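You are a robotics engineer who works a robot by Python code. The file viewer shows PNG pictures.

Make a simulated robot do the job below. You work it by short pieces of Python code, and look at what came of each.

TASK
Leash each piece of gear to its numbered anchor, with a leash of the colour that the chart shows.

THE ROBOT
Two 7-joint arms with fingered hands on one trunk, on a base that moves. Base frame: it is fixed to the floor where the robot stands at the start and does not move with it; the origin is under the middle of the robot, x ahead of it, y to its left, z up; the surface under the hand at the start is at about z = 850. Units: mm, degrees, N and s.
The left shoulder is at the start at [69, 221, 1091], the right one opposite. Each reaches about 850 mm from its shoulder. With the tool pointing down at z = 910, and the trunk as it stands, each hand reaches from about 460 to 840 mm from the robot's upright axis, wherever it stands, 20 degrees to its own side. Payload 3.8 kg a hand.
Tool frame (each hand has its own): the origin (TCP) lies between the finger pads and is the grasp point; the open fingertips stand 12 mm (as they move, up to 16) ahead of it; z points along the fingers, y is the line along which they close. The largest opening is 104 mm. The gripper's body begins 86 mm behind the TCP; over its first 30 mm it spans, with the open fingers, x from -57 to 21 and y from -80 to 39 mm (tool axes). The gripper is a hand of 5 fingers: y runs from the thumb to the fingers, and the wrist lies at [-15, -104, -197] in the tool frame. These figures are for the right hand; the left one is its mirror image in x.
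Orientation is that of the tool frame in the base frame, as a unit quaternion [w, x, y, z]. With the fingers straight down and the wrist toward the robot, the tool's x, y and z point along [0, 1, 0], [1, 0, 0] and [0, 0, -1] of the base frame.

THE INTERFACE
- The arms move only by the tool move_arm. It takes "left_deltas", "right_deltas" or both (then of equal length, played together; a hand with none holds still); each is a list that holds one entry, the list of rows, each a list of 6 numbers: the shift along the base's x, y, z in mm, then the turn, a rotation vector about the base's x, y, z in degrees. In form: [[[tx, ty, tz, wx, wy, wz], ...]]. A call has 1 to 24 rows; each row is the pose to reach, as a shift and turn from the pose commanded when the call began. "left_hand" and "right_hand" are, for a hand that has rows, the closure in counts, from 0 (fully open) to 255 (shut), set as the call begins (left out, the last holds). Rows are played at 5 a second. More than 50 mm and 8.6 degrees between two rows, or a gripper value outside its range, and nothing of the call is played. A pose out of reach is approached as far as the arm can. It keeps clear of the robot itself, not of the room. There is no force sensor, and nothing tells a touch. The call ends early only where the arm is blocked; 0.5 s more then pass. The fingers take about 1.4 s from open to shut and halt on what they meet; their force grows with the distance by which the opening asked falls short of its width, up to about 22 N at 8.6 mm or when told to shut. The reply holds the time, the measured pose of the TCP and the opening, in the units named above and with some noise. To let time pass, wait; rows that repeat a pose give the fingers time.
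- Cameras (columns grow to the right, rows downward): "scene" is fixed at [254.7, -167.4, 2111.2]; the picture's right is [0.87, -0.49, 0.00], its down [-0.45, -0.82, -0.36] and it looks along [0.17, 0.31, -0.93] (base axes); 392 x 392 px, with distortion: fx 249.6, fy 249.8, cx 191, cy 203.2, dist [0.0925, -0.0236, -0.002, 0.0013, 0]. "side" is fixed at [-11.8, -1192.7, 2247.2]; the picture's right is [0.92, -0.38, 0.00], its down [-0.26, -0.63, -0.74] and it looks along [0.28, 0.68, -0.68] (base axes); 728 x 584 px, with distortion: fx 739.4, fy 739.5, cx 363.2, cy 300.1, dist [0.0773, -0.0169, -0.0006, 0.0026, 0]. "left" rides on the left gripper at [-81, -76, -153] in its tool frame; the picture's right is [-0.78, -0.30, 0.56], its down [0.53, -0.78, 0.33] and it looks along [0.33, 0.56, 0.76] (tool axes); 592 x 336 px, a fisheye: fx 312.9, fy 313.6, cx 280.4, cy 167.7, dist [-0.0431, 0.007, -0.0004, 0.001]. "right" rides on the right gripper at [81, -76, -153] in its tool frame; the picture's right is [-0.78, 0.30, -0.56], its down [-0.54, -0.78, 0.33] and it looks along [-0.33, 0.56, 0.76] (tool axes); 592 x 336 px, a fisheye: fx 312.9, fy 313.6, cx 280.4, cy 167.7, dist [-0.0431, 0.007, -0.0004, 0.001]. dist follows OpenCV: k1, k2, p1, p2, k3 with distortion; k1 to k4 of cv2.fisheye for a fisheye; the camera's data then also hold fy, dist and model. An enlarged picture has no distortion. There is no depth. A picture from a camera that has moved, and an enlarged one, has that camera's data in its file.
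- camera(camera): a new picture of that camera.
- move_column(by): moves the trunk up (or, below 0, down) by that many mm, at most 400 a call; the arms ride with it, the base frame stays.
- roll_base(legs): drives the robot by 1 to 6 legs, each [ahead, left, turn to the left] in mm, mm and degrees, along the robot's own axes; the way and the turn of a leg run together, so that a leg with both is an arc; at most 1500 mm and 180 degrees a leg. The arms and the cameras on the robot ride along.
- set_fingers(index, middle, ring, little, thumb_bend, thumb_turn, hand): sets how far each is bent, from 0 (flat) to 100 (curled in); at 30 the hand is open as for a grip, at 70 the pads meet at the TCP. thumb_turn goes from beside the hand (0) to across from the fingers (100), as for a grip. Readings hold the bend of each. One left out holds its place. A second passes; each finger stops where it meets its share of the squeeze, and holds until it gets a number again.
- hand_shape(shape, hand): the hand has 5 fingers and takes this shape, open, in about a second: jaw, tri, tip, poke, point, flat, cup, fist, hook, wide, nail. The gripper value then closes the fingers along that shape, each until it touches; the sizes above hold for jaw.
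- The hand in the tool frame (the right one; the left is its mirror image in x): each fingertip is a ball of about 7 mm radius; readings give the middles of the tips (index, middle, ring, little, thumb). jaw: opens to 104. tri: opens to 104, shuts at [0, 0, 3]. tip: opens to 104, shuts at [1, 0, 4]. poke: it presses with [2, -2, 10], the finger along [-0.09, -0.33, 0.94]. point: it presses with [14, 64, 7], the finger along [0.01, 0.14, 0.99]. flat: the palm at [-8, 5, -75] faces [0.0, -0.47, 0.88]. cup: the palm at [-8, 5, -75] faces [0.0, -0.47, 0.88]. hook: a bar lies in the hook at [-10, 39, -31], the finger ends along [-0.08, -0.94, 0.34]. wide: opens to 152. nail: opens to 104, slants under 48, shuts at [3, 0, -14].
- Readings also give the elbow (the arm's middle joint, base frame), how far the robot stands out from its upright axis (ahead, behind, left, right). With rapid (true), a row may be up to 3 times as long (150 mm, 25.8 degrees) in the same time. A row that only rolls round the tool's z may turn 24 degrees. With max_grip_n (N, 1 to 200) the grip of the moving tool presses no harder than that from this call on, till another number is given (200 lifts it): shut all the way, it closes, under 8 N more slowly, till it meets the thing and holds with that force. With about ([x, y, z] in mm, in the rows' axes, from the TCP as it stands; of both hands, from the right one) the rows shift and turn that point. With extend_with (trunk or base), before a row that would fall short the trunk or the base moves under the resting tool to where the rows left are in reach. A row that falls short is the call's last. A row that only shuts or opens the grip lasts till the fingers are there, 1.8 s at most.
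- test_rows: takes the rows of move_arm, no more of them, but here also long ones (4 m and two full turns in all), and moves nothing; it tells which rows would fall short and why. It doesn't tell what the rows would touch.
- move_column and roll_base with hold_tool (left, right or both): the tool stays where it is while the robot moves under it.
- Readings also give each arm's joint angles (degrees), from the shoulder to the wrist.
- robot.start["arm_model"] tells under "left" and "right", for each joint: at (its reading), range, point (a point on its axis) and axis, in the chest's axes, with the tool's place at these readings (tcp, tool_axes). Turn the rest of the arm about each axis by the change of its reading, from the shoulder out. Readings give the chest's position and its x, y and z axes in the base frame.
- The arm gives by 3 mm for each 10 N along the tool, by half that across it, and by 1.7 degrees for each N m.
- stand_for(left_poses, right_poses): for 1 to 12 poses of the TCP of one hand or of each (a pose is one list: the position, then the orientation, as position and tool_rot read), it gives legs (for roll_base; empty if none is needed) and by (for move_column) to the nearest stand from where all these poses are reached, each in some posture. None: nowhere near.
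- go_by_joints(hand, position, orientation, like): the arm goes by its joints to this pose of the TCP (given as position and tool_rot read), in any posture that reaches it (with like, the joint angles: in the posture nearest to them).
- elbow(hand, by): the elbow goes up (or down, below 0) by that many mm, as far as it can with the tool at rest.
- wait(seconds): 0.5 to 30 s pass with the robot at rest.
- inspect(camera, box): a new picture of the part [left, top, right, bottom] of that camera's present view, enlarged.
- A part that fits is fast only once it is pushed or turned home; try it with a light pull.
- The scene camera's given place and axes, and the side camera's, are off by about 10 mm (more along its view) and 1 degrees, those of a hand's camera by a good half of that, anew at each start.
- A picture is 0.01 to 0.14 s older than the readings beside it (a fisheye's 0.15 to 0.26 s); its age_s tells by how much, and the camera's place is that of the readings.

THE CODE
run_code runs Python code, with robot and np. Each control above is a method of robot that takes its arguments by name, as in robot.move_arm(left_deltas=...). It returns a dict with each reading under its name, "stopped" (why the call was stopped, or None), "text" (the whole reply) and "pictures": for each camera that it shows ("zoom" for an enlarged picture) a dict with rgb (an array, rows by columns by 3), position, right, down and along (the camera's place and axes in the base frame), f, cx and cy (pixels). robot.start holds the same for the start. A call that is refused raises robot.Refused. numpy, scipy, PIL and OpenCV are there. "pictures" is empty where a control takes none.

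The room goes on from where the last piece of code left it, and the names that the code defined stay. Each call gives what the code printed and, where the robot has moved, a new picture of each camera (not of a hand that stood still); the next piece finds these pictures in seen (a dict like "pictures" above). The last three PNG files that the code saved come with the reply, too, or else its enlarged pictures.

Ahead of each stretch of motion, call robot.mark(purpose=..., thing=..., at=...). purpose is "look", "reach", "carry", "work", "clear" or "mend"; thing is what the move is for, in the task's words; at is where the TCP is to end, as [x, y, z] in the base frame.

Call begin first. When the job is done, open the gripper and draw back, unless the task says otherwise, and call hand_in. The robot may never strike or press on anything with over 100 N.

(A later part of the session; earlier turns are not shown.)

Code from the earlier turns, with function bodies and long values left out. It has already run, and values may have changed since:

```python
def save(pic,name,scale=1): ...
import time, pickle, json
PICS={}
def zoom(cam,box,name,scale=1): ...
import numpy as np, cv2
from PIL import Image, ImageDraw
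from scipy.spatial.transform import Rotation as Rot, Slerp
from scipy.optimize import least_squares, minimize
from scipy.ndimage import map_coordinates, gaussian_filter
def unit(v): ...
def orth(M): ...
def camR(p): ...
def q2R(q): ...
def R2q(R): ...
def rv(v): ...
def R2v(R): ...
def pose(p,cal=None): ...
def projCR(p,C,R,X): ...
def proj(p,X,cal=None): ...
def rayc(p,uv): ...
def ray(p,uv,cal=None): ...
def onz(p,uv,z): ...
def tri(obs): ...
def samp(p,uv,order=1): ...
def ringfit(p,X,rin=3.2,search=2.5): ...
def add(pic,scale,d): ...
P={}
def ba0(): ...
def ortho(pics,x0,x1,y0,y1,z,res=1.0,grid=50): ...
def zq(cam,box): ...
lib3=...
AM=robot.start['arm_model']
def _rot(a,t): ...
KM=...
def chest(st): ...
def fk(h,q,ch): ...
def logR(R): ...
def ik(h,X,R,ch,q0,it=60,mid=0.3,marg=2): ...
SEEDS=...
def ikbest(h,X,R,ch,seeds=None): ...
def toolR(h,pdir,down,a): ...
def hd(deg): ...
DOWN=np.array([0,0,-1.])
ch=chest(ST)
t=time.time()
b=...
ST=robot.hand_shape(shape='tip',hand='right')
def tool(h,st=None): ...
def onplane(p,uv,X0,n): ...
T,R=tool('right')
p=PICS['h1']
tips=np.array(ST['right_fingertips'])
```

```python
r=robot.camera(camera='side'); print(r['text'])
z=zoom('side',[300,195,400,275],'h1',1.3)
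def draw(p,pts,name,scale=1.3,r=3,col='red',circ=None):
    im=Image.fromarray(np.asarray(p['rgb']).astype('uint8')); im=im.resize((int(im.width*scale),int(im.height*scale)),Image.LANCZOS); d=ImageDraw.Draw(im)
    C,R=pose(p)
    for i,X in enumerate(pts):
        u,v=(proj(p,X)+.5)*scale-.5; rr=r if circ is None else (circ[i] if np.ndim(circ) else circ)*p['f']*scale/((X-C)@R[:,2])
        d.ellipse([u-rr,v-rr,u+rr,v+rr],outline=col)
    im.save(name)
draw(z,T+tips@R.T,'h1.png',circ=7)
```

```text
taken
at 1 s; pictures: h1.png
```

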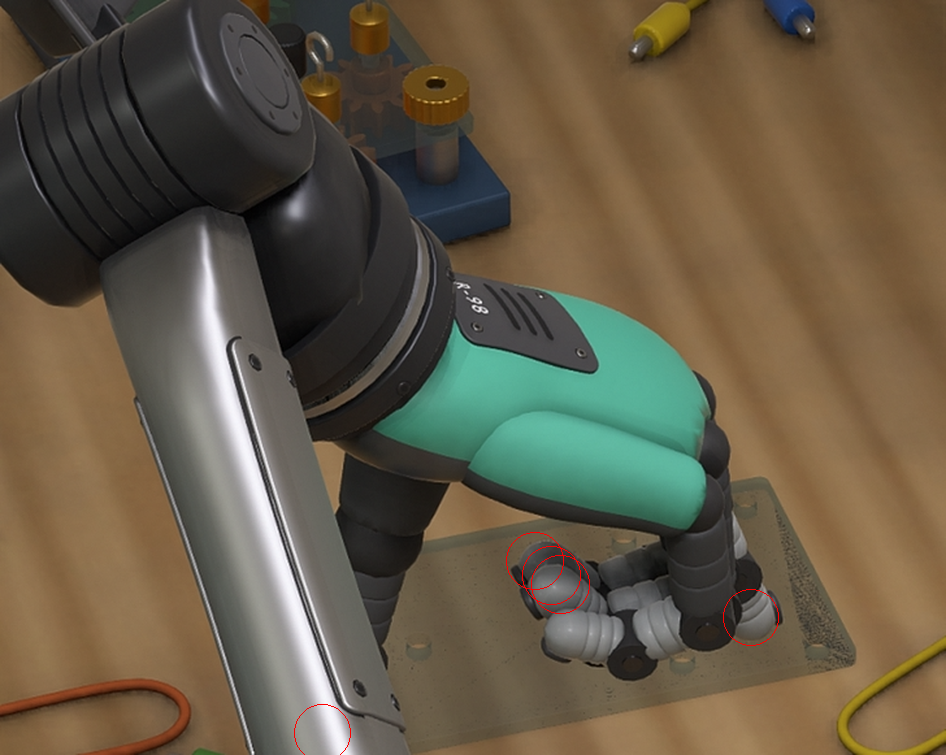

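```python
lib4=r'''
PG=dict(r=6.0,L=16.0,Lc=5.5,rc=3.3,rp=2.6,Lp=10.0)   # s=0 at the body's front face, the pin toward +s
def basis(a):
    u=unit(np.cross(a,[0.3,0.5,0.81])); return u,np.cross(a,u)
def contour(X,a,C,g=None):
    """outline points (3D), outward directions, and kind (0 body, 1 pin) of a plug with front face X and pin direction a, seen from C"""
    g=g or PG; v=C-(X-8*a); w=v-np.dot(v,a)*a; dist=np.linalg.norm(w); w=w/dist; n=np.cross(a,w); ax=np.dot(unit(v),a)
    pts=[];out=[];kind=[]
    def side(r0,r1,s0,s1,m,k):
        for t in np.linspace(.08,.92,m):
            s=s0+(s1-s0)*t; r=r0+(r1-r0)*t; sl=(r1-r0)/(s1-s0); h=np.dot(C-(X+s*a),a)
            c=np.clip((r+sl*h)/dist,-1,1); sn=np.sqrt(1-c*c)
            for sg in(1,-1):
                e=c*w+sg*sn*n; pts.append(X+s*a+r*e); out.append(e-sl*a); kind.append(k if abs(c)<.98 else -1)
    side(g['r'],g['r'],0,-g['L'],14,0)
    side(g['r'],g['rc'],-g['L'],-g['L']-g['Lc'],4,0)
    sg=-1 if np.dot(C-X,a)>0 else 1       # half of the front rim that is an outline
    for t in np.radians(np.linspace(-75,75,15)):
        e=sg*np.cos(t)*w+np.sin(t)*n; pts.append(X+(g['r']-.15)*e); out.append(e*1.0+a*np.cos(t)*1.5)
        hid=sg<0 and abs(np.sin(t))*g['r']<g['rp']+.7; kind.append(-1 if hid else 0)
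    for t in np.radians(np.linspace(-70,70,9)):      # the cut between the pin and the body is skipped; the rim of the cone's end
        e=-sg*np.cos(t)*w+np.sin(t)*n; pts.append(X-(g['L']+g['Lc'])*a+g['rc']*e); out.append(e-a*np.cos(t)*1.5); kind.append(0 if abs(np.sin(t))*g['rc']>2.4 and abs(ax)<.6 else -1)
    side(g['rp'],g['rp'],1.0,g['Lp']-g['rp'],6,1)
    S=X+(g['Lp']-g['rp'])*a; vv=unit(C-S); f=unit(a-np.dot(a,vv)*vv); n2=np.cross(vv,f)
    for t in np.radians(np.linspace(-75,75,9)):
        e=np.cos(t)*f+np.sin(t)*n2; pts.append(S+g['rp']*e); out.append(e); kind.append(1)
    pts=np.array(pts);out=np.array(out);kind=np.array(kind)
    # pin points in front of or behind the body are no outline
    for i in np.where(kind==1)[0]:
        d=unit(C-pts[i]); den=np.dot(d,a)
        if abs(den)>1e-3:
            q=pts[i]+d*np.dot(X-pts[i],a)/den
            if np.linalg.norm(q-X)<g['r']+.5: kind[i]=-1
    return pts,out,kind
def chroma(c): return c/(c.sum(-1,keepdims=True)+12)
def edges(p,X,a,rng,occ=(),g=None,usepin=True):
    C,R=pose(p); pts,out,kind=contour(X,a,C,g)
    uv=projCR(p,C,R,pts); vd=pts-C; vd/=np.linalg.norm(vd,axis=1)[:,None]
    o=out-vd*(out*vd).sum(1)[:,None]; o/=np.linalg.norm(o,axis=1)[:,None]
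    nn=projCR(p,C,R,pts+o*.1)-uv; sc=np.linalg.norm(nn,axis=1)*10; nn=nn/np.linalg.norm(nn,axis=1)[:,None]
    if '_sm' not in p: p['_sm']=dict(rgb=gaussian_filter(np.asarray(p['rgb'],float),(.7,.7,0)))
    mid=projCR(p,C,R,np.array([X-s*a+d*unit(np.cross(a,C-X)) for s in(2,5,8,11,14,17) for d in(-3.5,-2,0,2,3.5)]))
    cs=chroma(samp(p['_sm'],mid)); sat=np.linalg.norm(cs-1/3,axis=1); c0=np.median(cs[sat>=np.percentile(sat,50)],0)
    st=min(.1,.5/np.median(sc)); k=max(2,int(round(max(.4,1.5/np.median(sc))/st))); ts=np.arange(-rng-k*st,rng+k*st+1e-6,st)
    U=uv[:,None]+nn[:,None]*(ts[None,:,None]*sc[:,None,None]); col=samp(p['_sm'],U); h,w=p['rgb'].shape[:2]
    cs=np.cumsum(np.pad(col,((0,0),(1,0),(0,0))),1); m=(cs[:,k:]-cs[:,:-k])/k; ins=m[:,:-k]; outs=m[:,k:]; tt=ts[k:len(ts)-k+1]-st/2
    di=np.linalg.norm(chroma(ins)-c0,axis=-1); do=np.linalg.norm(chroma(outs)-c0,axis=-1)
    grad=np.linalg.norm(ins-outs,axis=-1)/(ins.sum(-1)+outs.sum(-1)+60)
    sb=(do-di)*np.exp(-(di/.22)**2)+.5*grad*np.exp(-(di/.1)**2)*(do>di)
    si=np.linalg.norm(chroma(ins)-chroma(ins).mean(-1,keepdims=True),axis=-1)
    sp=(np.linalg.norm(chroma(ins)-chroma(outs),axis=-1)+grad*.6)*np.exp(-(si/.13)**2)
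    S=np.where((kind==1)[:,None],sp,sb)*np.exp(-.5*(tt/(1.2*rng))**2)[None]
    j=S.argmax(1); q=S.max(1); t=tt[j]
    ok=(kind>=0)&(q>.025)&(j>0)&(j<len(tt)-1)&(U[...,0].min(1)>0)&(U[...,0].max(1)<w-1)&(U[...,1].min(1)>0)&(U[...,1].max(1)<h-1)
    if not usepin: ok&=kind==0
    for c,r in occ:
        d=c-C; al=vd@d; ok&=~((np.linalg.norm(d-vd*al[:,None],axis=1)<r)&(al<np.linalg.norm(pts-C,axis=1)+2))
    return dict(ok=ok,uv=uv+nn*(t*sc)[:,None],nn=nn,sc=sc,kind=kind,q=q)
def fitplug(pics,X,a,prior=None,occ=(),rngs=(3,2,1.2,.7,.5),usepin=True):
    X=np.array(X,float); a=unit(a)
    for rng in rngs:
        E=[edges(p,X,a,rng,occ,usepin=usepin) for p in pics]; u,w=basis(a); PS=[pose(p) for p in pics]
        def un(v): return X+v[:3],unit(a+(v[3]*u+v[4]*w)/20)
        def f(v):
            x,aa=un(v); r=[]
            for i,(p,e,(C,R)) in enumerate(zip(pics,E,PS)):
                uv=projCR(p,C,R,contour(x,aa,C)[0]); d=((uv-e['uv'])*e['nn']).sum(1)/e['sc']+v[5+i]*(e['kind']==0)
                r+=list((d/np.maximum(.1,.5/e['sc'])/np.where(e['kind']==1,1.6,1))[e['ok']]*p.get('wt',1)/max(1,rng)); r.append(v[5+i]*np.median(e['sc'])/.15)
            return np.array(r)
        def g(v):
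            r=f(v); r=np.sign(r)*np.sqrt(np.log1p(r*r)); x,aa=un(v)
            return np.r_[r,v[:5]/30,(np.array(prior(x,aa)) if prior else [])]
        s=least_squares(g,np.zeros(5+len(pics)),diff_step=None,max_nfev=25); X,a=un(s.x)
    cov=np.linalg.inv(s.jac.T@s.jac)
    return X,a,dict(E=E,n=[int(e['ok'].sum()) for e in E],rms=float(np.sqrt(np.mean(s.fun**2))),sd=np.sqrt(np.diag(cov))[:5].round(2),bias=s.x[5:].round(2))
def overlay(p,X=None,a=None,e=None,centre=None,half=28,size=520,extra=(),rings=()):
    C,R=pose(p); c=np.array(centre if centre is not None else X-5*a,float); uv=projCR(p,C,R,c); hp=half*np.linalg.norm(projCR(p,C,R,c+R[:,0])-uv); s=size/(2*hp)
    M=np.array([[s,0,-(uv[0]-hp)*s],[0,s,-(uv[1]-hp)*s]]); im=Image.fromarray(cv2.warpAffine(np.asarray(p['rgb']).astype('uint8'),M,(size,size),flags=cv2.INTER_CUBIC)); d=ImageDraw.Draw(im)
    tf=lambda q:q@M[:,:2].T+M[:,2]
    if X is not None:
        pts,_,kind=contour(X,a,C)
        for (u,v),k in zip(tf(projCR(p,C,R,pts)),kind):
            if k>=0: d.ellipse([u-1,v-1,u+1,v+1],fill='cyan')
    if e is not None:
        for u,v in tf(e['uv'][e['ok']]): d.point([u,v],fill='magenta'); d.point([u+1,v],fill='magenta')
    for q,r in extra:
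        u,v=tf(projCR(p,C,R,q)); rr=r*size/(2*half)*np.linalg.norm(c-C)/np.linalg.norm(q-C); d.ellipse([u-rr,v-rr,u+rr,v+rr],outline='white')
    for q in rings:
        t=np.linspace(0,2*np.pi,24,endpoint=False)
        for u,v in tf(projCR(p,C,R,q+3.1*np.stack([np.cos(t),np.sin(t),0*t],-1))): d.ellipse([u-1,v-1,u+1,v+1],fill='yellow')
    return im
def sheet(ims,name,cols=3):
    w=max(i.width for i in ims);h=max(i.height for i in ims); cols=min(cols,len(ims)); rows=-(-len(ims)//cols); S=Image.new('RGB',(w*cols,h*rows))
    for k,i in enumerate(ims): S.paste(i,((k%cols)*w,(k//cols)*h))
    S.save(name)
FULL={}
def look(cam,X,half=None,fresh=True):
    """enlarged picture round the point X"""
    if fresh or cam not in FULL:
        FULL[cam]=dict(robot.camera(camera=cam)['pictures'][cam],cam=cam)
    p=FULL[cam]; u,v=proj(p,X); H,W=p['rgb'].shape[:2]
    half=half or dict(side=48,scene=33,left=50,right=50)[cam]
    if not(0<=u<W and 0<=v<H): return None
    l=int(np.clip(u-half,0,W-2*half)); t=int(np.clip(v-half,0,H-2*half))
    return zq(cam,[l,t,l+2*half,t+2*half])
'''
open('lib4.py','w').write(lib4); exec(lib4)
ims=[]
for tipk,ek,names in(('O2bt','O2be',['l0a','s_L1']),('N1bt','N1be',['r0b','s_L1']),('O1at','O1ae',['l_2','s_L1'])):
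    a=unit(P[tipk]-P[ek]); X=P[tipk]-10*a; pics=[PICS[n] for n in names]
    X,a,info=fitplug(pics,X,a); print(X.round(2),a.round(3),{k:v for k,v in info.items() if k!='E'})
    ims+=[overlay(p,X,a,e,half=20,size=450) for p,e in zip(pics,info['E'])]
sheet(ims[::2]+ims[1::2],'fit.png')
```

```text
[375.47 368.85 854.98] [-0.995  0.1    0.002] {'n': [54, 59], 'rms': 0.4630475868893707, 'sd': array([0.05, 0.04, 0.08, 0.12, 0.12]), 'bias': array([-0.06, -0.06])}
[486.1  316.92 855.14] [-0.672  0.74  -0.044] {'n': [69, 64], 'rms': 0.3428696662854496, 'sd': array([0.07, 0.06, 0.12, 0.2 , 0.11]), 'bias': array([-0.04, -0.05])}
[477.08 499.39 854.56] [ 0.999  0.024 -0.022] {'n': [58, 69], 'rms': 0.2899109126276478, 'sd': array([0.06, 0.08, 0.11, 0.21, 0.13]), 'bias': array([-0.03, -0.06])}
at 1 s; pictures: fit.png
```

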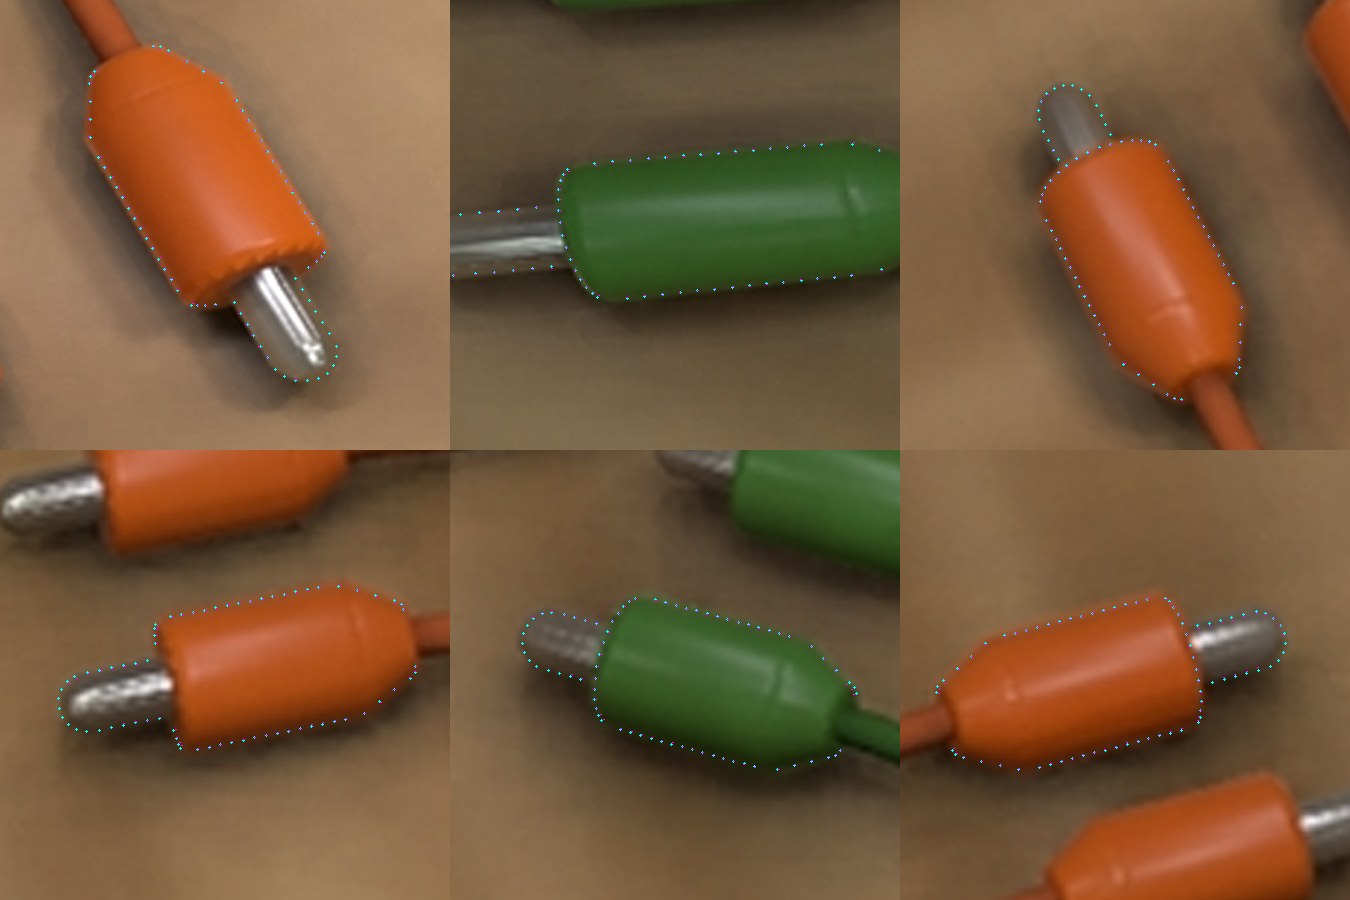

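```python
S0=PICS['start_side'];C0=PICS['start_scene']
print('poster top',tri([(S0,(566,374)),(C0,(345,293))]))
print('poster foot',tri([(S0,(484,467)),(C0,(286,308))]))
print('mechanism crank',tri([(PICS['s_L2'],np.array((210,150))/1.5),(PICS['c_L'],np.array((357,228))/2.5)]))
print('rack corners',[onz(PICS['s_rackA'],np.array(u)/1.5,z).round(0) for u,z in(((162,279),858),((194,229),879.6),((278,214),879.6),((499,177),884))],[onz(PICS['s_rackB'],np.array(u)/1.5,z).round(0) for u,z in(((388,826),879.6),((492,808),879.6),((757,752),884),((924,716),884))])
print('shelf corner',tri([(PICS['s_rackA'],np.array((499,177))/1.5),(PICS['r0a'],np.array((412,243))/2)]),'board corner',tri([(PICS['s_rackA'],np.array((162,279))/1.5),(PICS['r0a'],np.array((146,476))/2)]))
za=look('side',[310,-380,855]); zb=look('scene',[310,-380,855])
sheet([ortho([za],260,360,-440,-340,855,.2,10),ortho([zb],260,360,-440,-340,855,.2,10)],'g2.png')
tl=[zq('scene',[x,y,x+66,y+66]) for x in (200,255) for y in (290,326)]
ortho([C0]+tl,230,700,-700,-200,850,.6).save('right.png')
```

```text
poster top (array([ 763.58085886, -420.86739939, 1107.39497383]), [0.6688974044119851, 0.6688974044115348])
poster foot (array([ 614.42440079, -409.40443188,  854.15998258]), [3.1423162675610343, 3.1423162675611827])
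mechanism crank (array([642.01788494, 709.46895195, 931.28016852]), [0.048407997305252824, 0.04840799730536597])
rack corners [array([679., 179., 858.]), array([688., 175., 880.]), array([715., 171., 880.]), array([783., 155., 884.])] [array([ 607., -313.,  880.]), array([ 635., -319.,  880.]), array([ 704., -332.,  884.]), array([ 750., -339.,  884.])]
shelf corner (array([785.78832371, 159.31032849, 879.60432783]), [0.2021929437294978, 0.20219294372958413]) board corner (array([679.47760689, 179.47061211, 857.81752169]), [0.012720833974744081, 0.012720833974622436])
at 1 s; pictures: g2.png, right.png
```

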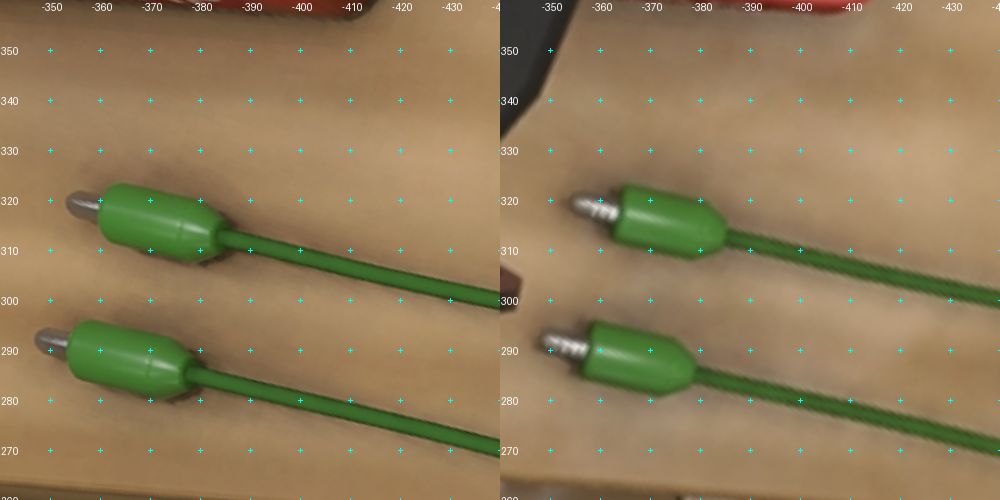

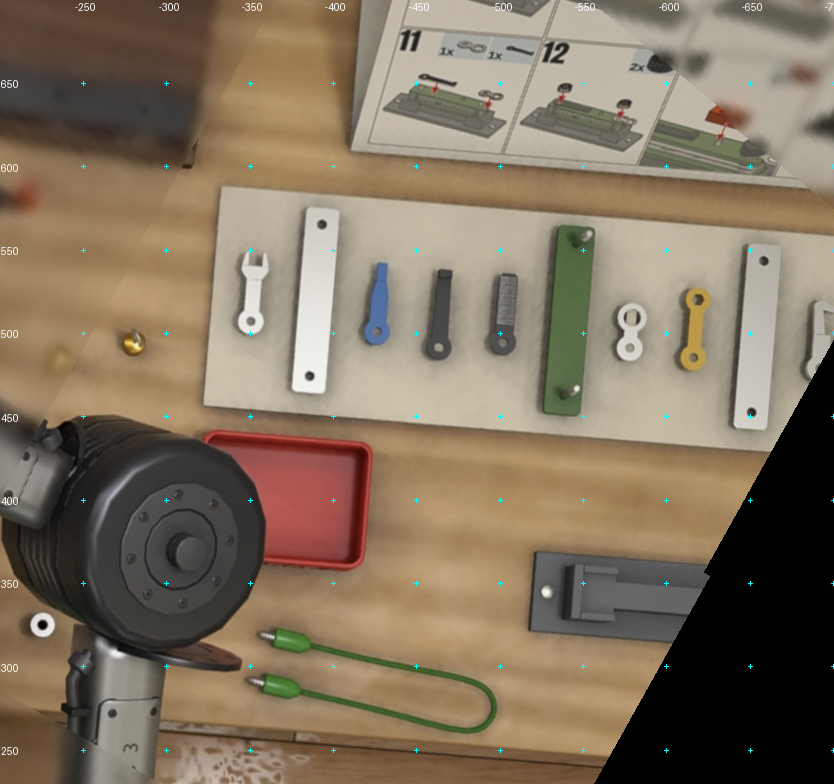

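```python
z=zq('side',[40,190,360,584]); 
pts=[[x,y,zz] for zz in (848,) for x in range(-200,301,100) for y in range(-200,201,100)]
draw(z,pts,'body.png',1.7)
z2=zq('scene',[40,190,240,392]); draw(z2,pts,'body2.png',2.3)
```

```text
at 1 s; pictures: body.png, body2.png
```

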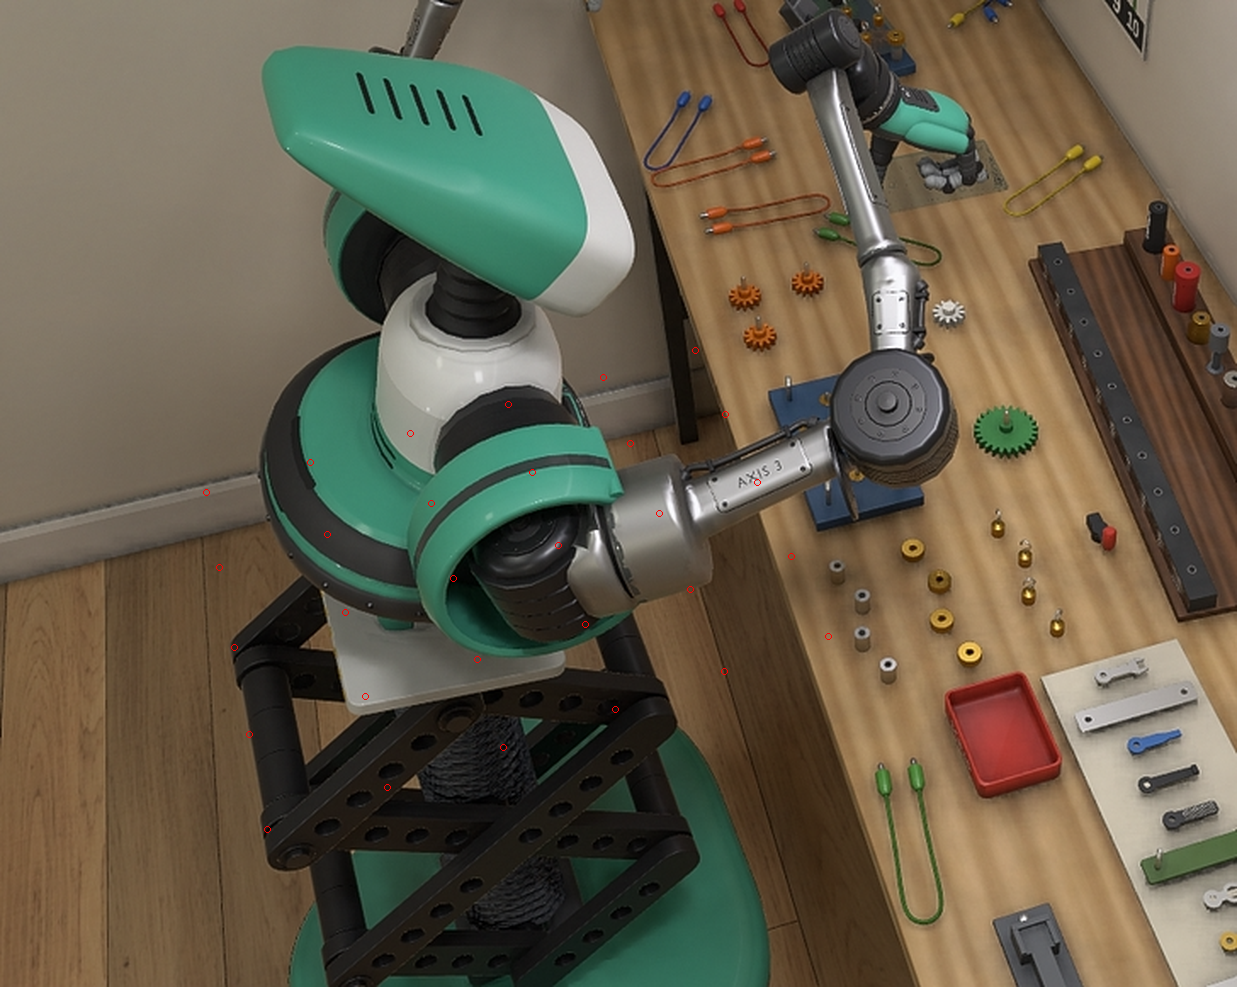

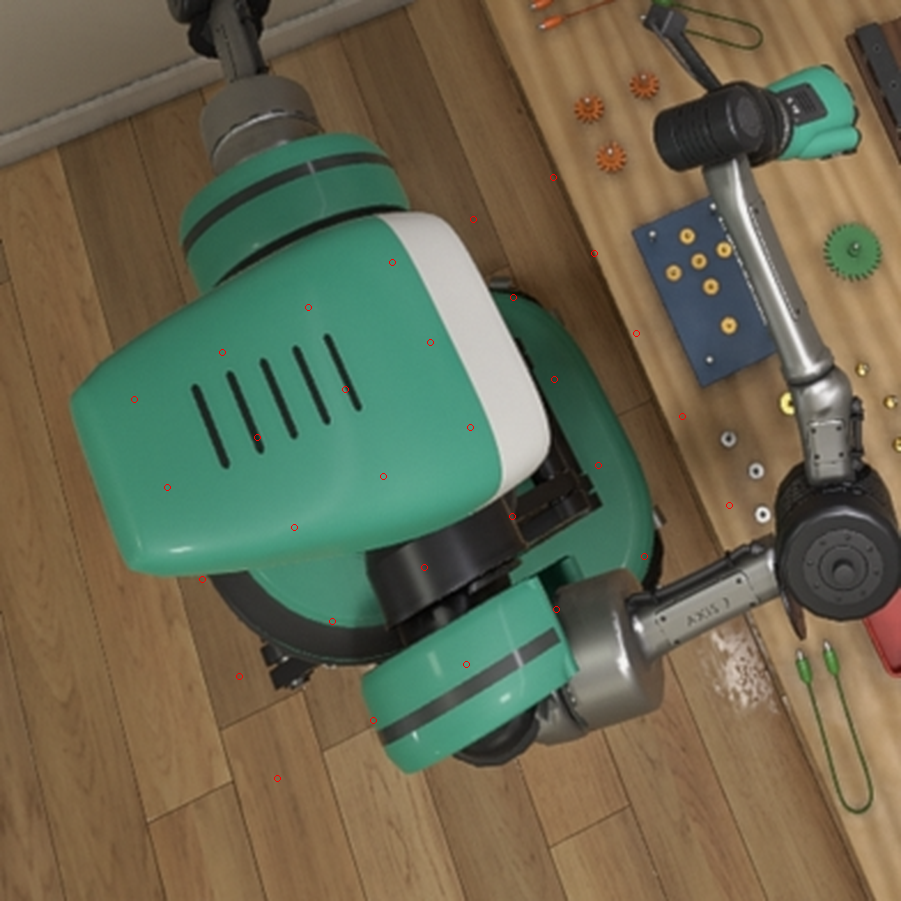

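```python
lib5=r'''
TZ=848.8
def handsph(h,open_=0):
    o=open_/2
    S=[('thumbtip',0,-13-o,3,7),('thumbd',.5,-20-o*.9,-6,7.5),('thumbIP',1,-27-o*.8,-16,9),('thumbp',2,-32-o*.6,-31,9),('thumbMCP',3,-36-o*.4,-46,11),('thumbm',4,-36-o*.25,-68,14),('thumbb',5,-35,-88,15),
       ('indextip',0,13+o,4,7),('indexDIP',3,25+o*.8,-10,8),('indexm',6,31+o*.6,-20,8),('indexPIP',8,37+o*.5,-31,9),('indexp',11,31+o*.25,-53,8.5),('indexMCP',13,25,-75,11),
       ('midPIP',-8,31,-28,9),('midDIP',-8,10,-23,8),('midtip',-9,-5,-42,7),('ringPIP',-27,30,-33,9),('ringDIP',-26,8,-31,8),('ringtip',-25,-7,-50,7),
       ('litPIP',-46,22,-42,9),('litDIP',-41,3,-37,8),('littip',-36,-9,-56,7),('litp',-47,22,-61,8.5),('litMCP',-47,22,-80,11),('MCPs',-28,25,-76,11),('MCPs',-8,27,-74,11)]
    for t,x0,x1 in((.2,-44,10),(.5,-43,10),(.8,-38,6)):
        for x in np.linspace(x0,x1,4): S.append(('palm',x,22-70*t,-80-52*t,15))
    S+=[('flange',-15,-62,-141,38),('flange',-15,-80,-165,43),('wrist',-15,-104,-197,60),('cam',86,-84,-164,23),('bracket',55,-82,-168,11)]
    A=np.array([s[1:] for s in S],float)
    if h=='left': A[:,0]*=-1
    return [s[0] for s in S],A[:,:3],A[:,3]
RU=unit(P['A1']-P['A10']); RU[2]=0; RN=np.array([RU[1],-RU[0],0]); RH=np.degrees(np.arctan2(RN[1],RN[0]))
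CYL={'white gear':(564,139,19,869),'green gear':(551,-40,33,864),'green shaft':(551,-40,7,886),'gear1':(443,244,19,885),'gear2':(374,250,19,885),'gear3':(368,186,19,885),'gear4':(660,480,19,885),
     'knob':(662,357,8,872),'crank':(578,-217,8,880),'crankb':(580,-195,16,866),'hook1':(490,-152,7,880),'hook2':(497,-196,7,880),'hook3':(483,-237,7,880),'hook4':(491,-280,7,880),
     'sp1':(331,-144,6,868),'sp2':(339,-186,6,868),'sp3':(325,-225,6,868),'nuts':(400,-210,80,860)}
for k,r in zip(range(1,11),(12,9,13,13,10,11,12,15,13,9)): CYL[f'G{k}']=(P[f'G{k}'][0],P[f'G{k}'][1],r,P[f'G{k}'][2])
_am=(P['A1']+P['A10'])/2
BOX={'bar':(_am[0],_am[1],14,250,RH,879.6),'shelf':(*(_am+110*RN)[:2],24,250,RH,880),'board':(*(_am+56*RN)[:2],80,252,RH,858),'mech':(647,650,56,95,0,928),'blueplate':(388,3,52,95,-4,864),'tray':(399,-371,41,52,-4,874),'mat':(505,-560,66,240,-4,868),'base':(340,-590,25,75,-4,875),'glass':(636,357,83,46,-5,854)}
for i,(x,y) in enumerate(((366,84),(438,75),(353,-63),(425,-70))): CYL[f'post{i}']=(x,y,5,900)
def clear_pts(X,r,skip=()):
    D={}
    edge=303+.072*X[:,1]-X[:,0]; dz=X[:,2]-TZ
    D['table']=np.where(edge>0,np.hypot(edge,np.maximum(dz,0)),dz)-r
    D['back wall']=(857+.078*X[:,1]-X[:,0])-r; D['left wall']=(938-.082*X[:,0]-X[:,1])-r
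    pn=unit([-253,0,149]); dp=(X-[612,-410,850])@pn; D['poster']=np.hypot(np.maximum(dp,0),np.hypot(np.maximum(X[:,1]+405,0),np.maximum(X[:,2]-1110,0)))-r
    for k,(x,y,rr,zt) in CYL.items(): D[k]=np.hypot(np.maximum(np.hypot(X[:,0]-x,X[:,1]-y)-rr,0),np.maximum(X[:,2]-zt,0))-r
    for k,(x,y,a,b,t,zt) in BOX.items():
        d=X-[x,y,0]; D[k]=np.sqrt(np.maximum(abs(d@hd(t))-a,0)**2+np.maximum(abs(d@hd(t+90))-b,0)**2+np.maximum(X[:,2]-zt,0)**2)-r
    return {k:v for k,v in D.items() if k not in skip}
def allsph(h,X,R,pts=None,open_=0):
    n,c,r=handsph(h,open_); c=X+c@R.T
    if pts is not None:
        e,w,s=pts[3],pts[5],pts[1]; n=n+['fore']*5+['elbow']+['upper']*2
        c=np.vstack([c,[w+(e-w)*t for t in(.2,.35,.5,.65,.8)],e,[e+(s-e)*t for t in(.3,.55)]]); r=np.r_[r,[36,36,38,42,45],70,50,58]
    return n,c,r
def clearance(h,X,R,pts=None,open_=0,tips=True,top=3,skip=()):
    n,c,r=allsph(h,X,R,pts,open_); D=clear_pts(c,r,skip); L=[]
    m=np.array([tips or k not in('thumbtip','indextip','thumbd','indexDIP') for k in n])
    for k,v in D.items():
        v=np.where(m,v,999); i=v.argmin(); L.append((round(float(v[i]),1),k,n[i]))
    return sorted(L)[:top]
def between(A,B):
    d=np.linalg.norm(A[1][:,None]-B[1][None],axis=-1)-A[2][:,None]-B[2][None]; i,j=np.unravel_index(d.argmin(),d.shape); return round(float(d[i,j]),1),A[0][i],B[0][j]
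def chest_at(bx,by,th,dz=0,st=None):
    st=st or ST; c,R=chest(st); x,y,t=st['robot x, y, heading']; Rz=rv([0,0,th-t])
    return Rz@(c-[x,y,0])+[bx,by,dz],Rz@R
'''
open('lib5.py','w').write(lib5); exec(lib5)
lying=lambda X,a:[(X[2]-TZ-6)/.5,a[2]/.03]
za=look('side',[310,-380,855]); zb=look('scene',[310,-380,855])
PL={}
for k,X in(('N2a',[317.5,-363,855]),('N2b',[290.5,-356.5,855])):
    X,a,info=fitplug([za,zb],X,hd(77)); PL[k]=(X,a); print(k,X.round(1),a.round(3),info['n'],info['rms'])
def pinch_pose(h,X,a,down,ang,s=9.0,lift=0):
    """TCP pose that puts the middle between the two tips on the plug's axis, s behind its front face"""
    R=toolR(h,a,down,ang); return np.array(X)-s*np.array(a)+[0,0,lift]-R@[0,0,3.3],R
for ang in(50,55):
  for k in PL:
    X,R=pinch_pose('right',*PL[k],DOWN,ang,lift=1); print(ang,k,clearance('right',X,R,open_=6,tips=False))
X,R=pinch_pose('right',*PL['N2b'],DOWN,52,lift=1)
for b in((0,0,0,0),(0,0,0,100),(0,-100,0,0),(0,-100,0,100),(-80,-200,0,0),(-80,-200,0,100),(50,-200,0,100),(50,-200,0,200)):
    out=[]
    for s in SEEDS+[ST['right_joint angles']]:
        q,e,m,pts=ik('right',X,R,chest_at(*b),s)
        if e<1.5 and not any(np.abs(q-o[0]).max()<25 for o in out): out.append((q.round(0),round(m),pts[3].round(0)))
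    print(b); [print('    ',*o) for o in out]
```

```text
N2a [ 317.5 -363.5  854.9] [ 0.226  0.973 -0.04 ] [59, 60] 0.31643517711513464
N2b [ 290.1 -357.2  854.9] [ 0.224  0.974 -0.03 ] [61, 63] 0.31697000795743946
50 N2a [(4.2, 'tray', 'indexm'), (6.2, 'table', 'litPIP'), (42.7, 'base', 'litMCP')]
50 N2b [(5.5, 'table', 'litPIP'), (28.0, 'tray', 'indexPIP'), (55.4, 'base', 'litMCP')]
55 N2a [(4.2, 'tray', 'indexm'), (11.2, 'table', 'litDIP'), (48.8, 'base', 'litMCP')]
55 N2b [(10.6, 'table', 'litDIP'), (28.1, 'tray', 'indexPIP'), (60.3, 'base', 'litMCP')]
(0, 0, 0, 0)
     [-43.  20.  64. 139.  93. -70.   6.] 5 [-137. -347.  927.]
     [ 25. 144. -76. 139.  57.  34.  75.] 3 [  28. -416. 1307.]
     [-14.   7.  65. 139.  78. -98.   4.] 5 [ -45. -282.  829.]
     [  35.  142.  -80.  139. -136.  -28.  -95.] 5 [ -10. -423. 1289.]
(0, 0, 0, 100)
     [-49.  23.  48. 129.  91. -53.  -7.] 15 [-148. -353. 1048.]
     [  1. 126. -67. 129.  81.  41.  47.] 15 [ 111. -474. 1335.]
     [-21.   0.  55. 129.  73. -84. -11.] 15 [ -75. -247.  939.]
     [  69.  125. -111.  129.   12.   14.   98.] 15 [ -55. -477. 1261.]
     [ -25.    3.   54.  129. -104.   80.  170.] 2 [ -90. -261.  950.]
     [  42.  121.  -93.  129. -124.  -22. -118.] 15 [   6. -485. 1301.]
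(0, -100, 0, 0)
(0, -100, 0, 100)
(-80, -200, 0, 0)
(-80, -200, 0, 100)
(50, -200, 0, 100)
(50, -200, 0, 200)
     [-58.  23.   4. 136.  39. -17.  19.] 8 [-120. -539. 1173.]
     [-14.  83. -56. 136. 121.  42. -25.] 8 [ 110. -708. 1232.]
     [ -58.   24.    4.  136. -142.   17. -160.] 8 [-119. -541. 1173.]
     [-53.  -8.  13. 136.  59. -41. -21.] 8 [-131. -385. 1145.]
     [-59.  39.   0. 136.  -7. -13.  75.] 7 [ -82. -606. 1189.]
     [-58.  51.  -3. 136. 142.  17. -68.] 8 [ -45. -646. 1201.]
     [ -53.  -12.   14.  136. -121.   44.  157.] 8 [-126. -367. 1142.]
at 1 s; pictures: 052_zoom.png, 054_zoom.png
```

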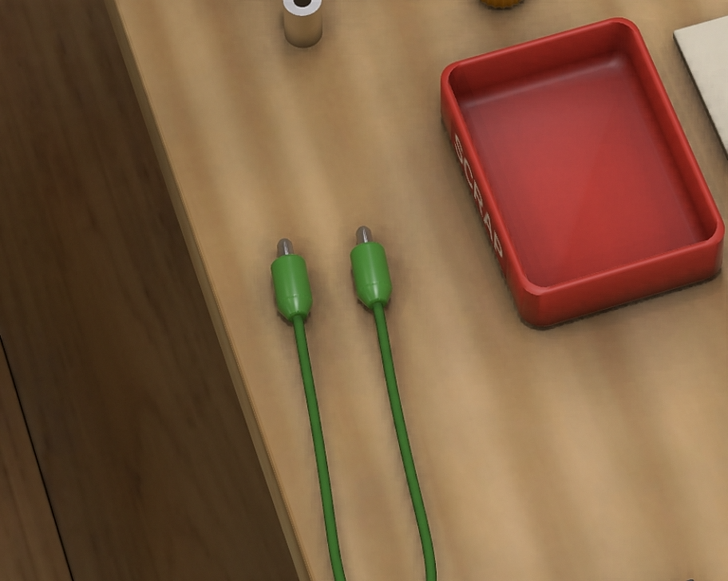

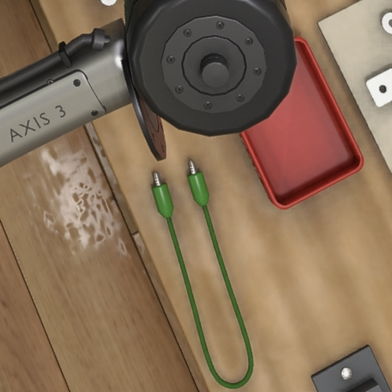

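```python
lib6=r'''
ZK={}
for h in KM:
    x,r,pts,axs=fk(h,np.zeros(7),(np.zeros(3),np.eye(3))); ZK[h]=dict(x=x,R=r,pts=pts,ax=axs,S=pts[1],W=pts[5],wt=(pts[5]-x)@r)
def _dec(M,a1,a2,a3):
    """M (n,3,3) = rot(a1,t1) rot(a2,t2) rot(a3,t3); both branches"""
    e1=a1; e2=unit(a2-np.dot(a2,a1)*a1); e3=np.cross(e1,e2); B=np.array([e1,e2,e3]).T
    lam=np.arctan2(-np.dot(a3,e3),np.dot(a3,e1))        # a3 = rot(e2,lam) e1
    N=B.T@M@_rot(e2,lam)@B
    b=np.arccos(np.clip(N[:,0,0],-1,1)); a=np.arctan2(N[:,1,0],-N[:,2,0]); c=np.arctan2(N[:,0,1],N[:,0,2])
    w=lambda t:(np.degrees(t)+180)%360-180
    return [np.stack([w(a),w(b-lam),w(c)],-1),np.stack([w(a+np.pi),w(-b-lam),w(c+np.pi)],-1)]
PSI=np.radians(np.arange(-180,180,4.0))
def ikall(h,X,R,ch):
    Z=ZK[h]; c,Rc=ch; x=(np.array(X)-c)@Rc; r=Rc.T@R; W=x+r@Z['wt']; d=W-Z['S']; L=np.linalg.norm(d)
    if 'tab' not in Z:
        q4=np.arange(-30,175,.5); Z['tab']=(q4,np.array([np.linalg.norm(Z['pts'][3]+_rot(Z['ax'][3],np.radians(t))@(Z['W']-Z['pts'][3])-Z['S']) for t in q4]))
        i=Z['tab'][1].argmax(); Z['tab']=(q4[i:][::-1],Z['tab'][1][i:][::-1])
    if L>Z['tab'][1][-1]-.5 or L<Z['tab'][1][0]: return None
    q4=np.interp(L,Z['tab'][1],Z['tab'][0]); R4=_rot(Z['ax'][3],np.radians(q4)); w0=unit(Z['pts'][3]+R4@(Z['W']-Z['pts'][3])-Z['S']); e0=Z['pts'][3]-Z['S']
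    u0=unit(e0-np.dot(e0,w0)*w0); n=d/L; dn=Rc.T@DOWN; u=unit(dn-np.dot(dn,n)*n); v=np.cross(n,u)
    U=np.cos(PSI)[:,None]*u+np.sin(PSI)[:,None]*v
    Rs=np.stack([np.broadcast_to(n,U.shape),U,np.cross(n,U)],-1)@np.array([w0,u0,np.cross(w0,u0)])
    Rw=np.transpose(Rs@R4,(0,2,1))@r@Z['R'].T; rng=KM[h]['rng']
    sh=_dec(Rs,*Z['ax'][:3]); mg=[np.minimum(s-rng[:3,0],rng[:3,1]-s).min(1) for s in sh]; s=np.where((mg[0]>=mg[1])[:,None],sh[0],sh[1])
    Q=np.array([np.c_[s,np.full(len(s),q4),w] for w in _dec(Rw,*Z['ax'][4:])])
    M=np.minimum(Q-rng[:,0],rng[:,1]-Q); E=(Z['S']+Rs@e0)@Rc.T+c
    if Q[0,:,5].mean()<0: Q=Q[::-1];M=M[::-1]
    return dict(Q=Q,M=M.min(-1),J=M.argmin(-1),E=E)      # branch 0: joint 6 above zero
def bestik(h,X,R,ch,br=None,zmin=960):
    s=ikall(h,X,R,ch)
    if s is None: return None
    e=s['E']; side=((e-ch[0])@ch[1][:,1])*(1 if h=='left' else -1); fw=(e-ch[0])@ch[1][:,0]
    ok=((e[:,2]>zmin)|(e[:,0]<200+.07*e[:,1]))&((side>190)|(fw>220))
    M=np.where(ok[None],s['M'],-99)
    if br is not None: M=np.where(np.arange(2)[:,None]==br,M,-99)
    b,i=np.unravel_index(M.argmax(),M.shape); return dict(m=M[b,i],q=s['Q'][b,i],br=b,j=s['J'][b,i]+1,e=e[i])
'''
open('lib6.py','w').write(lib6); exec(lib6)
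for h in('left','right'):
    s=ikall(h,*tool(h),chest(ST)); d=np.abs(s['Q']-ST[h+'_joint angles']).max(-1); b,i=np.unravel_index(d.argmin(),d.shape); print(h,b,s['Q'][b,i].round(0),ST[h+'_joint angles'],np.linalg.norm(ZK[h]['W']-ZK[h]['S']))
def fmt(b): return ' -- ' if b is None or b['m']<0 else f"{int(b['m']):2d}/{b['j']}"
for dz in(0,100):
  ch=chest_at(0,0,0,dz); print('dz',dz)
  for h,ang in(('right',50),('right',-45)):
    for X in([450,0,856],[600,0,856],[450,-250,856],[620,-250,856]):
      for br in(0,1):
        print(h,ang,X,br,' '.join(fmt(bestik(h,X,toolR(h,hd(y),DOWN,ang),ch,br)) for y in range(-90,211,30)))
print(list(range(-90,211,30)))
for ang in(50,-45):
  for X in([600,0,890],[720,0,940],[600,-200,890],[720,-200,940]):
    for br in(0,1): print('ins',ang,X,br,' '.join(fmt(bestik('right',X,toolR('right',DOWN,hd(y),ang),chest_at(0,0,0,0),br)) for y in range(-60,91,15)))
```

```text
left 1 [   7.   73.   61.  113.   85. -111.    9.] [11.1, 72.4, 58.0, 112.9, 84.0, -112.5, 8.4] 620.0401476493042
right 0 [ 113.   11.  -65.   92. -117.  109. -109.] [114.2, 11.2, -66.3, 91.8, -114.9, 107.7, -108.4] 619.8697968098829
dz 0
right 50 [450, 0, 856] 0  --   0/2  6/2 14/2 17/4  6/4 10/4 26/4 22/7 37/7 15/6
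right 50 [450, 0, 856] 1  --   0/2  6/2 14/2 16/3  6/4 10/4 26/4 48/4 31/5 12/6
right 50 [600, 0, 856] 0  --   --   2/6 18/2 28/5 18/5 39/5 16/3 32/7  --   -- 
right 50 [600, 0, 856] 1  --   --   0/7  1/7 18/6 35/4 43/4 57/2 34/4  --   -- 
right 50 [450, -250, 856] 0  7/3 10/3 11/6  3/4  --   1/4 17/4 33/7 34/7 21/6  9/6
right 50 [450, -250, 856] 1  7/3 10/3 11/6  3/4  --   1/4 17/4 38/4 33/6 18/6  9/6
right 50 [620, -250, 856] 0  --   7/6 16/6 24/3 17/1 28/5 19/1 27/7  --   --   -- 
right 50 [620, -250, 856] 1  --   7/6  5/7 13/7 30/4 35/4 55/4 44/6  --   --   -- 
right -45 [450, 0, 856] 0 13/2 24/6 10/4  8/4 18/4 37/4 37/6 14/3  --   --   -- 
right -45 [450, 0, 856] 1 13/2 24/6 10/4  8/4 18/4 37/4 25/7  1/6  --   --   -- 
right -45 [600, 0, 856] 0 15/2 28/5 17/5 30/7 54/4 45/6  --   --   --   --   -- 
right -45 [600, 0, 856] 1 15/2 32/2 38/4 39/4 54/4 34/6  --   --   --   --   -- 
right -45 [450, -250, 856] 0 11/4  --   --   9/4 27/4 36/6 16/6  4/6  1/2  3/6  8/6
right -45 [450, -250, 856] 1 11/4  --   --   9/4 27/4 24/6  5/6  4/6  1/3  3/6  8/6
right -45 [620, -250, 856] 0 27/5 15/3 20/7 45/4 52/6 16/6  --   --   --   --   -- 
right -45 [620, -250, 856] 1 28/3 33/4 32/4 45/4 41/7  8/7  --   --   --   --   -- 
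dz 100
right 50 [450, 0, 856] 0  --   0/6  5/6 13/2 26/4  6/5  7/5 22/7 29/7 40/6 13/6
right 50 [450, 0, 856] 1  --   0/6  5/6 13/2 26/4 16/4 20/4 35/4 54/6 35/6 12/6
right 50 [600, 0, 856] 0  --   --   --  18/2 21/3  5/5 28/5 22/7  --   --   -- 
right 50 [600, 0, 856] 1  --   --   --  11/6 26/6 44/4 52/4 53/2  --   --   -- 
right 50 [450, -250, 856] 0 11/6 13/6 12/3 14/4  0/5 12/4 27/4 31/7 44/6 24/6 12/6
right 50 [450, -250, 856] 1 11/6 13/6 12/3 14/4  7/4 12/4 27/4 46/4 36/6 22/5 12/6
right 50 [620, -250, 856] 0  --  11/3 20/6 23/2  6/1 17/5 18/7 37/7  --   --   -- 
right 50 [620, -250, 856] 1  --   3/7  9/7 29/6 38/4 44/4 64/4 41/4  --   --   -- 
right -45 [450, 0, 856] 0 12/6 20/5  8/5  5/5 27/4 45/4 39/6 15/6  --   --   -- 
right -45 [450, 0, 856] 1 12/6 24/2 20/4 17/4 27/4 43/7 18/7  7/7  --   --   -- 
right -45 [600, 0, 856] 0 13/2 20/3  3/5 26/5 58/2 43/2  --   --   --   --   -- 
right -45 [600, 0, 856] 1 14/2 32/2 46/4 47/4 57/2 24/7  --   --   --   --   -- 
right -45 [450, -250, 856] 0 14/3  3/5  8/4 18/4 35/4 41/6 21/6  9/6  6/6  8/6 11/3
right -45 [450, -250, 856] 1 20/4  8/4  8/4 18/4 35/4 18/7  8/6  9/6  6/6  8/6 11/3
right -45 [620, -250, 856] 0 22/3  4/3 16/5 53/4 56/6  --   --   --   --   --   -- 
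right -45 [620, -250, 856] 1 31/6 42/4 40/4 53/4 33/7  --   --   --   --   --   -- 
[-90, -60, -30, 0, 30, 60, 90, 120, 150, 180, 210]
ins 50 [600, 0, 890] 0 28/5 24/3 17/5 12/5 29/5 40/4 50/4 60/2 47/6 27/6  -- 
ins 50 [600, 0, 890] 1 30/2 38/6 35/4 33/4 35/4 40/4 50/4 50/7 34/6 17/7  -- 
ins 50 [720, 0, 940] 0 20/2 22/7 17/3 25/7 49/2 50/2 44/2  --   --   --   -- 
ins 50 [720, 0, 940] 1 23/2 33/2 42/2 48/2 51/2 50/2 43/2  --   --   --   -- 
ins 50 [600, -200, 890] 0 18/5 11/5  9/5 26/4 33/4 42/4 54/4 45/6 29/6  7/6  -- 
ins 50 [600, -200, 890] 1 29/4 24/4 23/4 26/4 33/4 42/4 48/6 33/6 18/6  0/6  -- 
ins 50 [720, -200, 940] 0 22/3 15/7 24/5 49/7 64/4 64/4 42/4  --   --   --   -- 
ins 50 [720, -200, 940] 1 48/6 53/4 52/4 56/4 64/4 54/5 37/6  --   --   --   -- 
ins -45 [600, 0, 890] 0  --   --   1/2 10/2 18/2 25/3 28/5 22/5 16/5 20/5 41/4
ins -45 [600, 0, 890] 1  --   --   1/2  5/7  5/7  6/6 17/6 31/6 32/4 35/4 41/4
ins -45 [720, 0, 940] 0  --   --   --   --  13/2 25/5 32/5 31/5 33/5 47/5 43/7
ins -45 [720, 0, 940] 1  --   --   --   --  13/2 22/6 31/6 43/2 50/2 52/2 51/2
ins -45 [600, -200, 890] 0  5/6  9/6 14/3 16/6 20/6 22/3 16/1 11/5 23/5 34/4 26/7
ins -45 [600, -200, 890] 1  5/6  9/6 12/7  9/3  5/7 24/6 22/4 22/4 26/4 34/4 45/4
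ins -45 [720, -200, 940] 0  --   --  16/3 23/3 28/3 30/3 27/3 29/5 45/5 46/7 13/7
ins -45 [720, -200, 940] 1  --   --   9/6 10/6 17/7 28/7 42/7 50/4 56/4 65/4 60/4
at 1 s; pictures: none, as the robot has not moved
```

```python
init={'B1a':([422,622],43),'B1b':([444,604],43),'O1a':([477,499.4],1),'O1b':([477,471],1),'O2a':([378.5,397],174),'O2b':([375.5,369],174),'N1a':([506,336.5],132),'N1b':([486,317],132),'Y1a':([820,337],20),'Y1b':([830,311],20),'R1a':([517,790],90),'R1b':([545,790],90)}
ims=[]
for k,(xy,hh) in init.items():
    X=np.r_[xy,855.]; pics=[look('side',X),look('scene',X)]
    X,a,info=fitplug(pics,X,hd(hh),prior=lying,rngs=(5,4,3,2,1.2,.7)); PL[k]=(X,a); print(k,X.round(1),round(np.degrees(np.arctan2(a[1],a[0]))),info['n'],round(info['rms'],2))
    ims.append(overlay(pics[0],X,a,half=25,size=220))
sheet(ims,'fit.png',6)
def bodyclear(S,ch):
    c=(S[1]-ch[0])@ch[1]; keep=np.array([n not in('upper',) for n in S[0]])
    d1=np.hypot(np.maximum(np.hypot(c[:,0],c[:,1])-150,0),np.maximum(c[:,2]+60,0)); d2=np.hypot(np.maximum(np.hypot(c[:,0],c[:,1])-95,0),np.maximum(c[:,2]-150,0))
    d3=np.linalg.norm(np.maximum(abs(c-[-30,0,290])-[160,130,90],0),axis=1)
    return (np.minimum(np.minimum(d1,d2),d3)-S[2])[keep].min()
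def posescore(h,X,R,ch,br=None):
    b=bestik(h,X,R,ch,br)
    if b is None or b['m']<0: return None
    pts=fk(h,b['q'],ch)[2]; b['body']=bodyclear(allsph(h,X,R,pts),ch); b['pts']=pts; return b
for k in('B1b','O1b','Y1b','R1a','O2b','N1b'):
  for h in('left','right'):
    for ang in(52,-45):
        X,R=pinch_pose(h,*PL[k],DOWN,ang,lift=1); res=[]
        for bx in(-150,-75,0,70):
            for by in(0,100,200,300,400,500):
                for th in(-25,-4,20,45):
                    b=posescore(h,X,R,chest_at(bx,by,th,60))
                    if b and b['m']>=18 and b['body']>50: res.append((round(np.hypot(bx-70,by-50)+4*abs(th+4)),bx,by,th,int(b['m']),int(b['br'])))
        print(k,h,ang,clearance(h,X,R,open_=6,tips=False,top=1),sorted(res)[:3])
```

```text
B1a [423.  620.4 854.8] 51 [61, 71] 0.29
B1b [444.6 602.3 855. ] 51 [62, 62] 0.3
O1a [476.9 499.2 854.8] 3 [71, 75] 0.38
O1b [477.3 471.1 855. ] 3 [71, 75] 0.4
O2a [378.3 396.2 855.3] 176 [63, 66] 0.47
O2b [375.6 368.1 855.5] 176 [65, 67] 0.52
N1a [506.5 336.9 854.8] 131 [60, 66] 0.37
N1b [486.1 316.6 855.4] 130 [67, 36] 0.4
Y1a [818.9 335.9 854.7] 23 [61, 55] 0.22
Y1b [829.6 310.  854.8] 24 [59, 55] 0.19
R1a [516.7 786.1 855.1] 90 [57, 60] 0.26
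R1b [544.7 786.1 855.2] 90 [55, 55] 0.29
B1b left 52 [(7.1, 'table', 'litDIP')] [(50, 70, 0, -4, 27, 0), (86, 0, 0, -4, 33, 0), (86, 0, 100, -4, 25, 0)]
B1b left -45 [(11.6, 'table', 'thumbIP')] [(50, 70, 0, -4, 31, 0), (86, 0, 0, -4, 37, 0), (86, 0, 100, -4, 19, 0)]
B1b right 52 [(7.1, 'table', 'litDIP')] [(362, 0, 200, 45, 23, 0), (385, -75, 300, 20, 20, 0), (405, -75, 200, 45, 25, 0)]
B1b right -45 [(11.6, 'table', 'thumbIP')] [(246, 70, 0, 45, 24, 0), (246, 70, 100, 45, 46, 1), (246, 70, 200, 20, 29, 0)]
O1b left 52 [(8.7, 'table', 'litDIP')] [(153, -75, 0, -4, 30, 1), (153, -75, 100, -4, 24, 1), (182, 0, 0, 20, 32, 1)]
O1b left -45 [(12.1, 'table', 'thumbIP')] [(50, 70, 0, -4, 36, 1), (50, 70, 100, -4, 18, 0), (86, 0, 0, -4, 43, 1)]
O1b right 52 [(8.7, 'table', 'litDIP')] [(455, 0, 500, -4, 18, 0), (473, -75, 500, -4, 20, 0), (501, -150, 500, -4, 20, 0)]
O1b right -45 [(12.1, 'table', 'thumbIP')] [(146, 70, 100, 20, 21, 1), (182, 0, 100, 20, 23, 1), (246, 70, 0, 45, 35, 1)]
Y1b left 52 [(6.2, 'table', 'litPIP')] [(50, 70, 0, -4, 31, 0), (134, 70, 0, -25, 25, 0), (134, 70, 100, -25, 21, 0)]
Y1b left -45 [(11.2, 'table', 'thumbIP')] [(50, 70, 0, -4, 68, 1), (50, 70, 100, -4, 68, 1), (86, 0, 0, -4, 34, 0)]
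Y1b right 52 [(6.2, 'table', 'litPIP')] [(246, 70, 0, 45, 31, 0), (246, 70, 100, 45, 29, 0), (246, 70, 200, 20, 31, 0)]
Y1b right -45 [(11.2, 'table', 'thumbIP')] [(146, 70, 100, 20, 38, 0), (246, 70, 0, 45, 62, 0), (246, 70, 100, 45, 64, 0)]
R1a left 52 [(-3.3, 'mech', 'flange')] [(50, 70, 100, -4, 35, 0), (134, 70, 100, -25, 45, 0), (150, 70, 200, -4, 20, 0)]
R1a left -45 [(11.2, 'table', 'thumbIP')] [(50, 70, 0, -4, 66, 1), (50, 70, 100, -4, 43, 1), (86, 0, 0, -4, 61, 1)]
R1a right 52 [(5.6, 'table', 'litPIP')] [(346, 70, 200, 45, 20, 1), (362, 0, 200, 45, 20, 1), (446, 70, 300, 45, 39, 1)]
R1a right -45 [(-23.0, 'mech', 'cam')] [(446, 70, 300, 45, 42, 0), (546, 70, 400, 45, 60, 0), (546, 70, 500, 20, 41, 0)]
O2b left 52 [(5.3, 'table', 'litPIP')] [(50, 70, 0, -4, 30, 0), (50, 70, 100, -4, 30, 1), (86, 0, 0, -4, 18, 1)]
O2b left -45 [(11.4, 'table', 'thumbIP')] [(170, 0, 0, -25, 24, 1), (170, 0, 100, -25, 19, 1), (234, 70, 200, -25, 18, 1)]
O2b right 52 [(5.3, 'table', 'litPIP')] [(146, 70, 0, 20, 24, 1), (146, 70, 100, 20, 45, 1), (150, 70, 200, -4, 30, 1)]
O2b right -45 [(11.4, 'table', 'thumbIP')] [(346, 70, 200, 45, 20, 0), (446, 70, 300, 45, 19, 0), (553, 0, 400, 45, 22, 0)]
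N1b left 52 [(9.8, 'table', 'litDIP')] [(134, 70, 0, -25, 26, 0), (134, 70, 100, -25, 26, 0), (150, 70, 200, -4, 19, 1)]
N1b left -45 [(12.8, 'table', 'thumbIP')] [(170, 0, 0, -25, 22, 1), (182, 0, 0, 20, 20, 1), (226, -150, 0, -4, 22, 1)]
N1b right 52 [(9.8, 'table', 'litDIP')] [(50, 70, 100, -4, 33, 0), (86, 0, 100, -4, 27, 1), (146, 70, 0, 20, 46, 1)]
N1b right -45 [(12.8, 'table', 'thumbIP')] [(146, 70, 100, 20, 20, 0), (246, 70, 0, 45, 29, 0), (246, 70, 100, 45, 31, 0)]
at 1 s; pictures: fit.png
```

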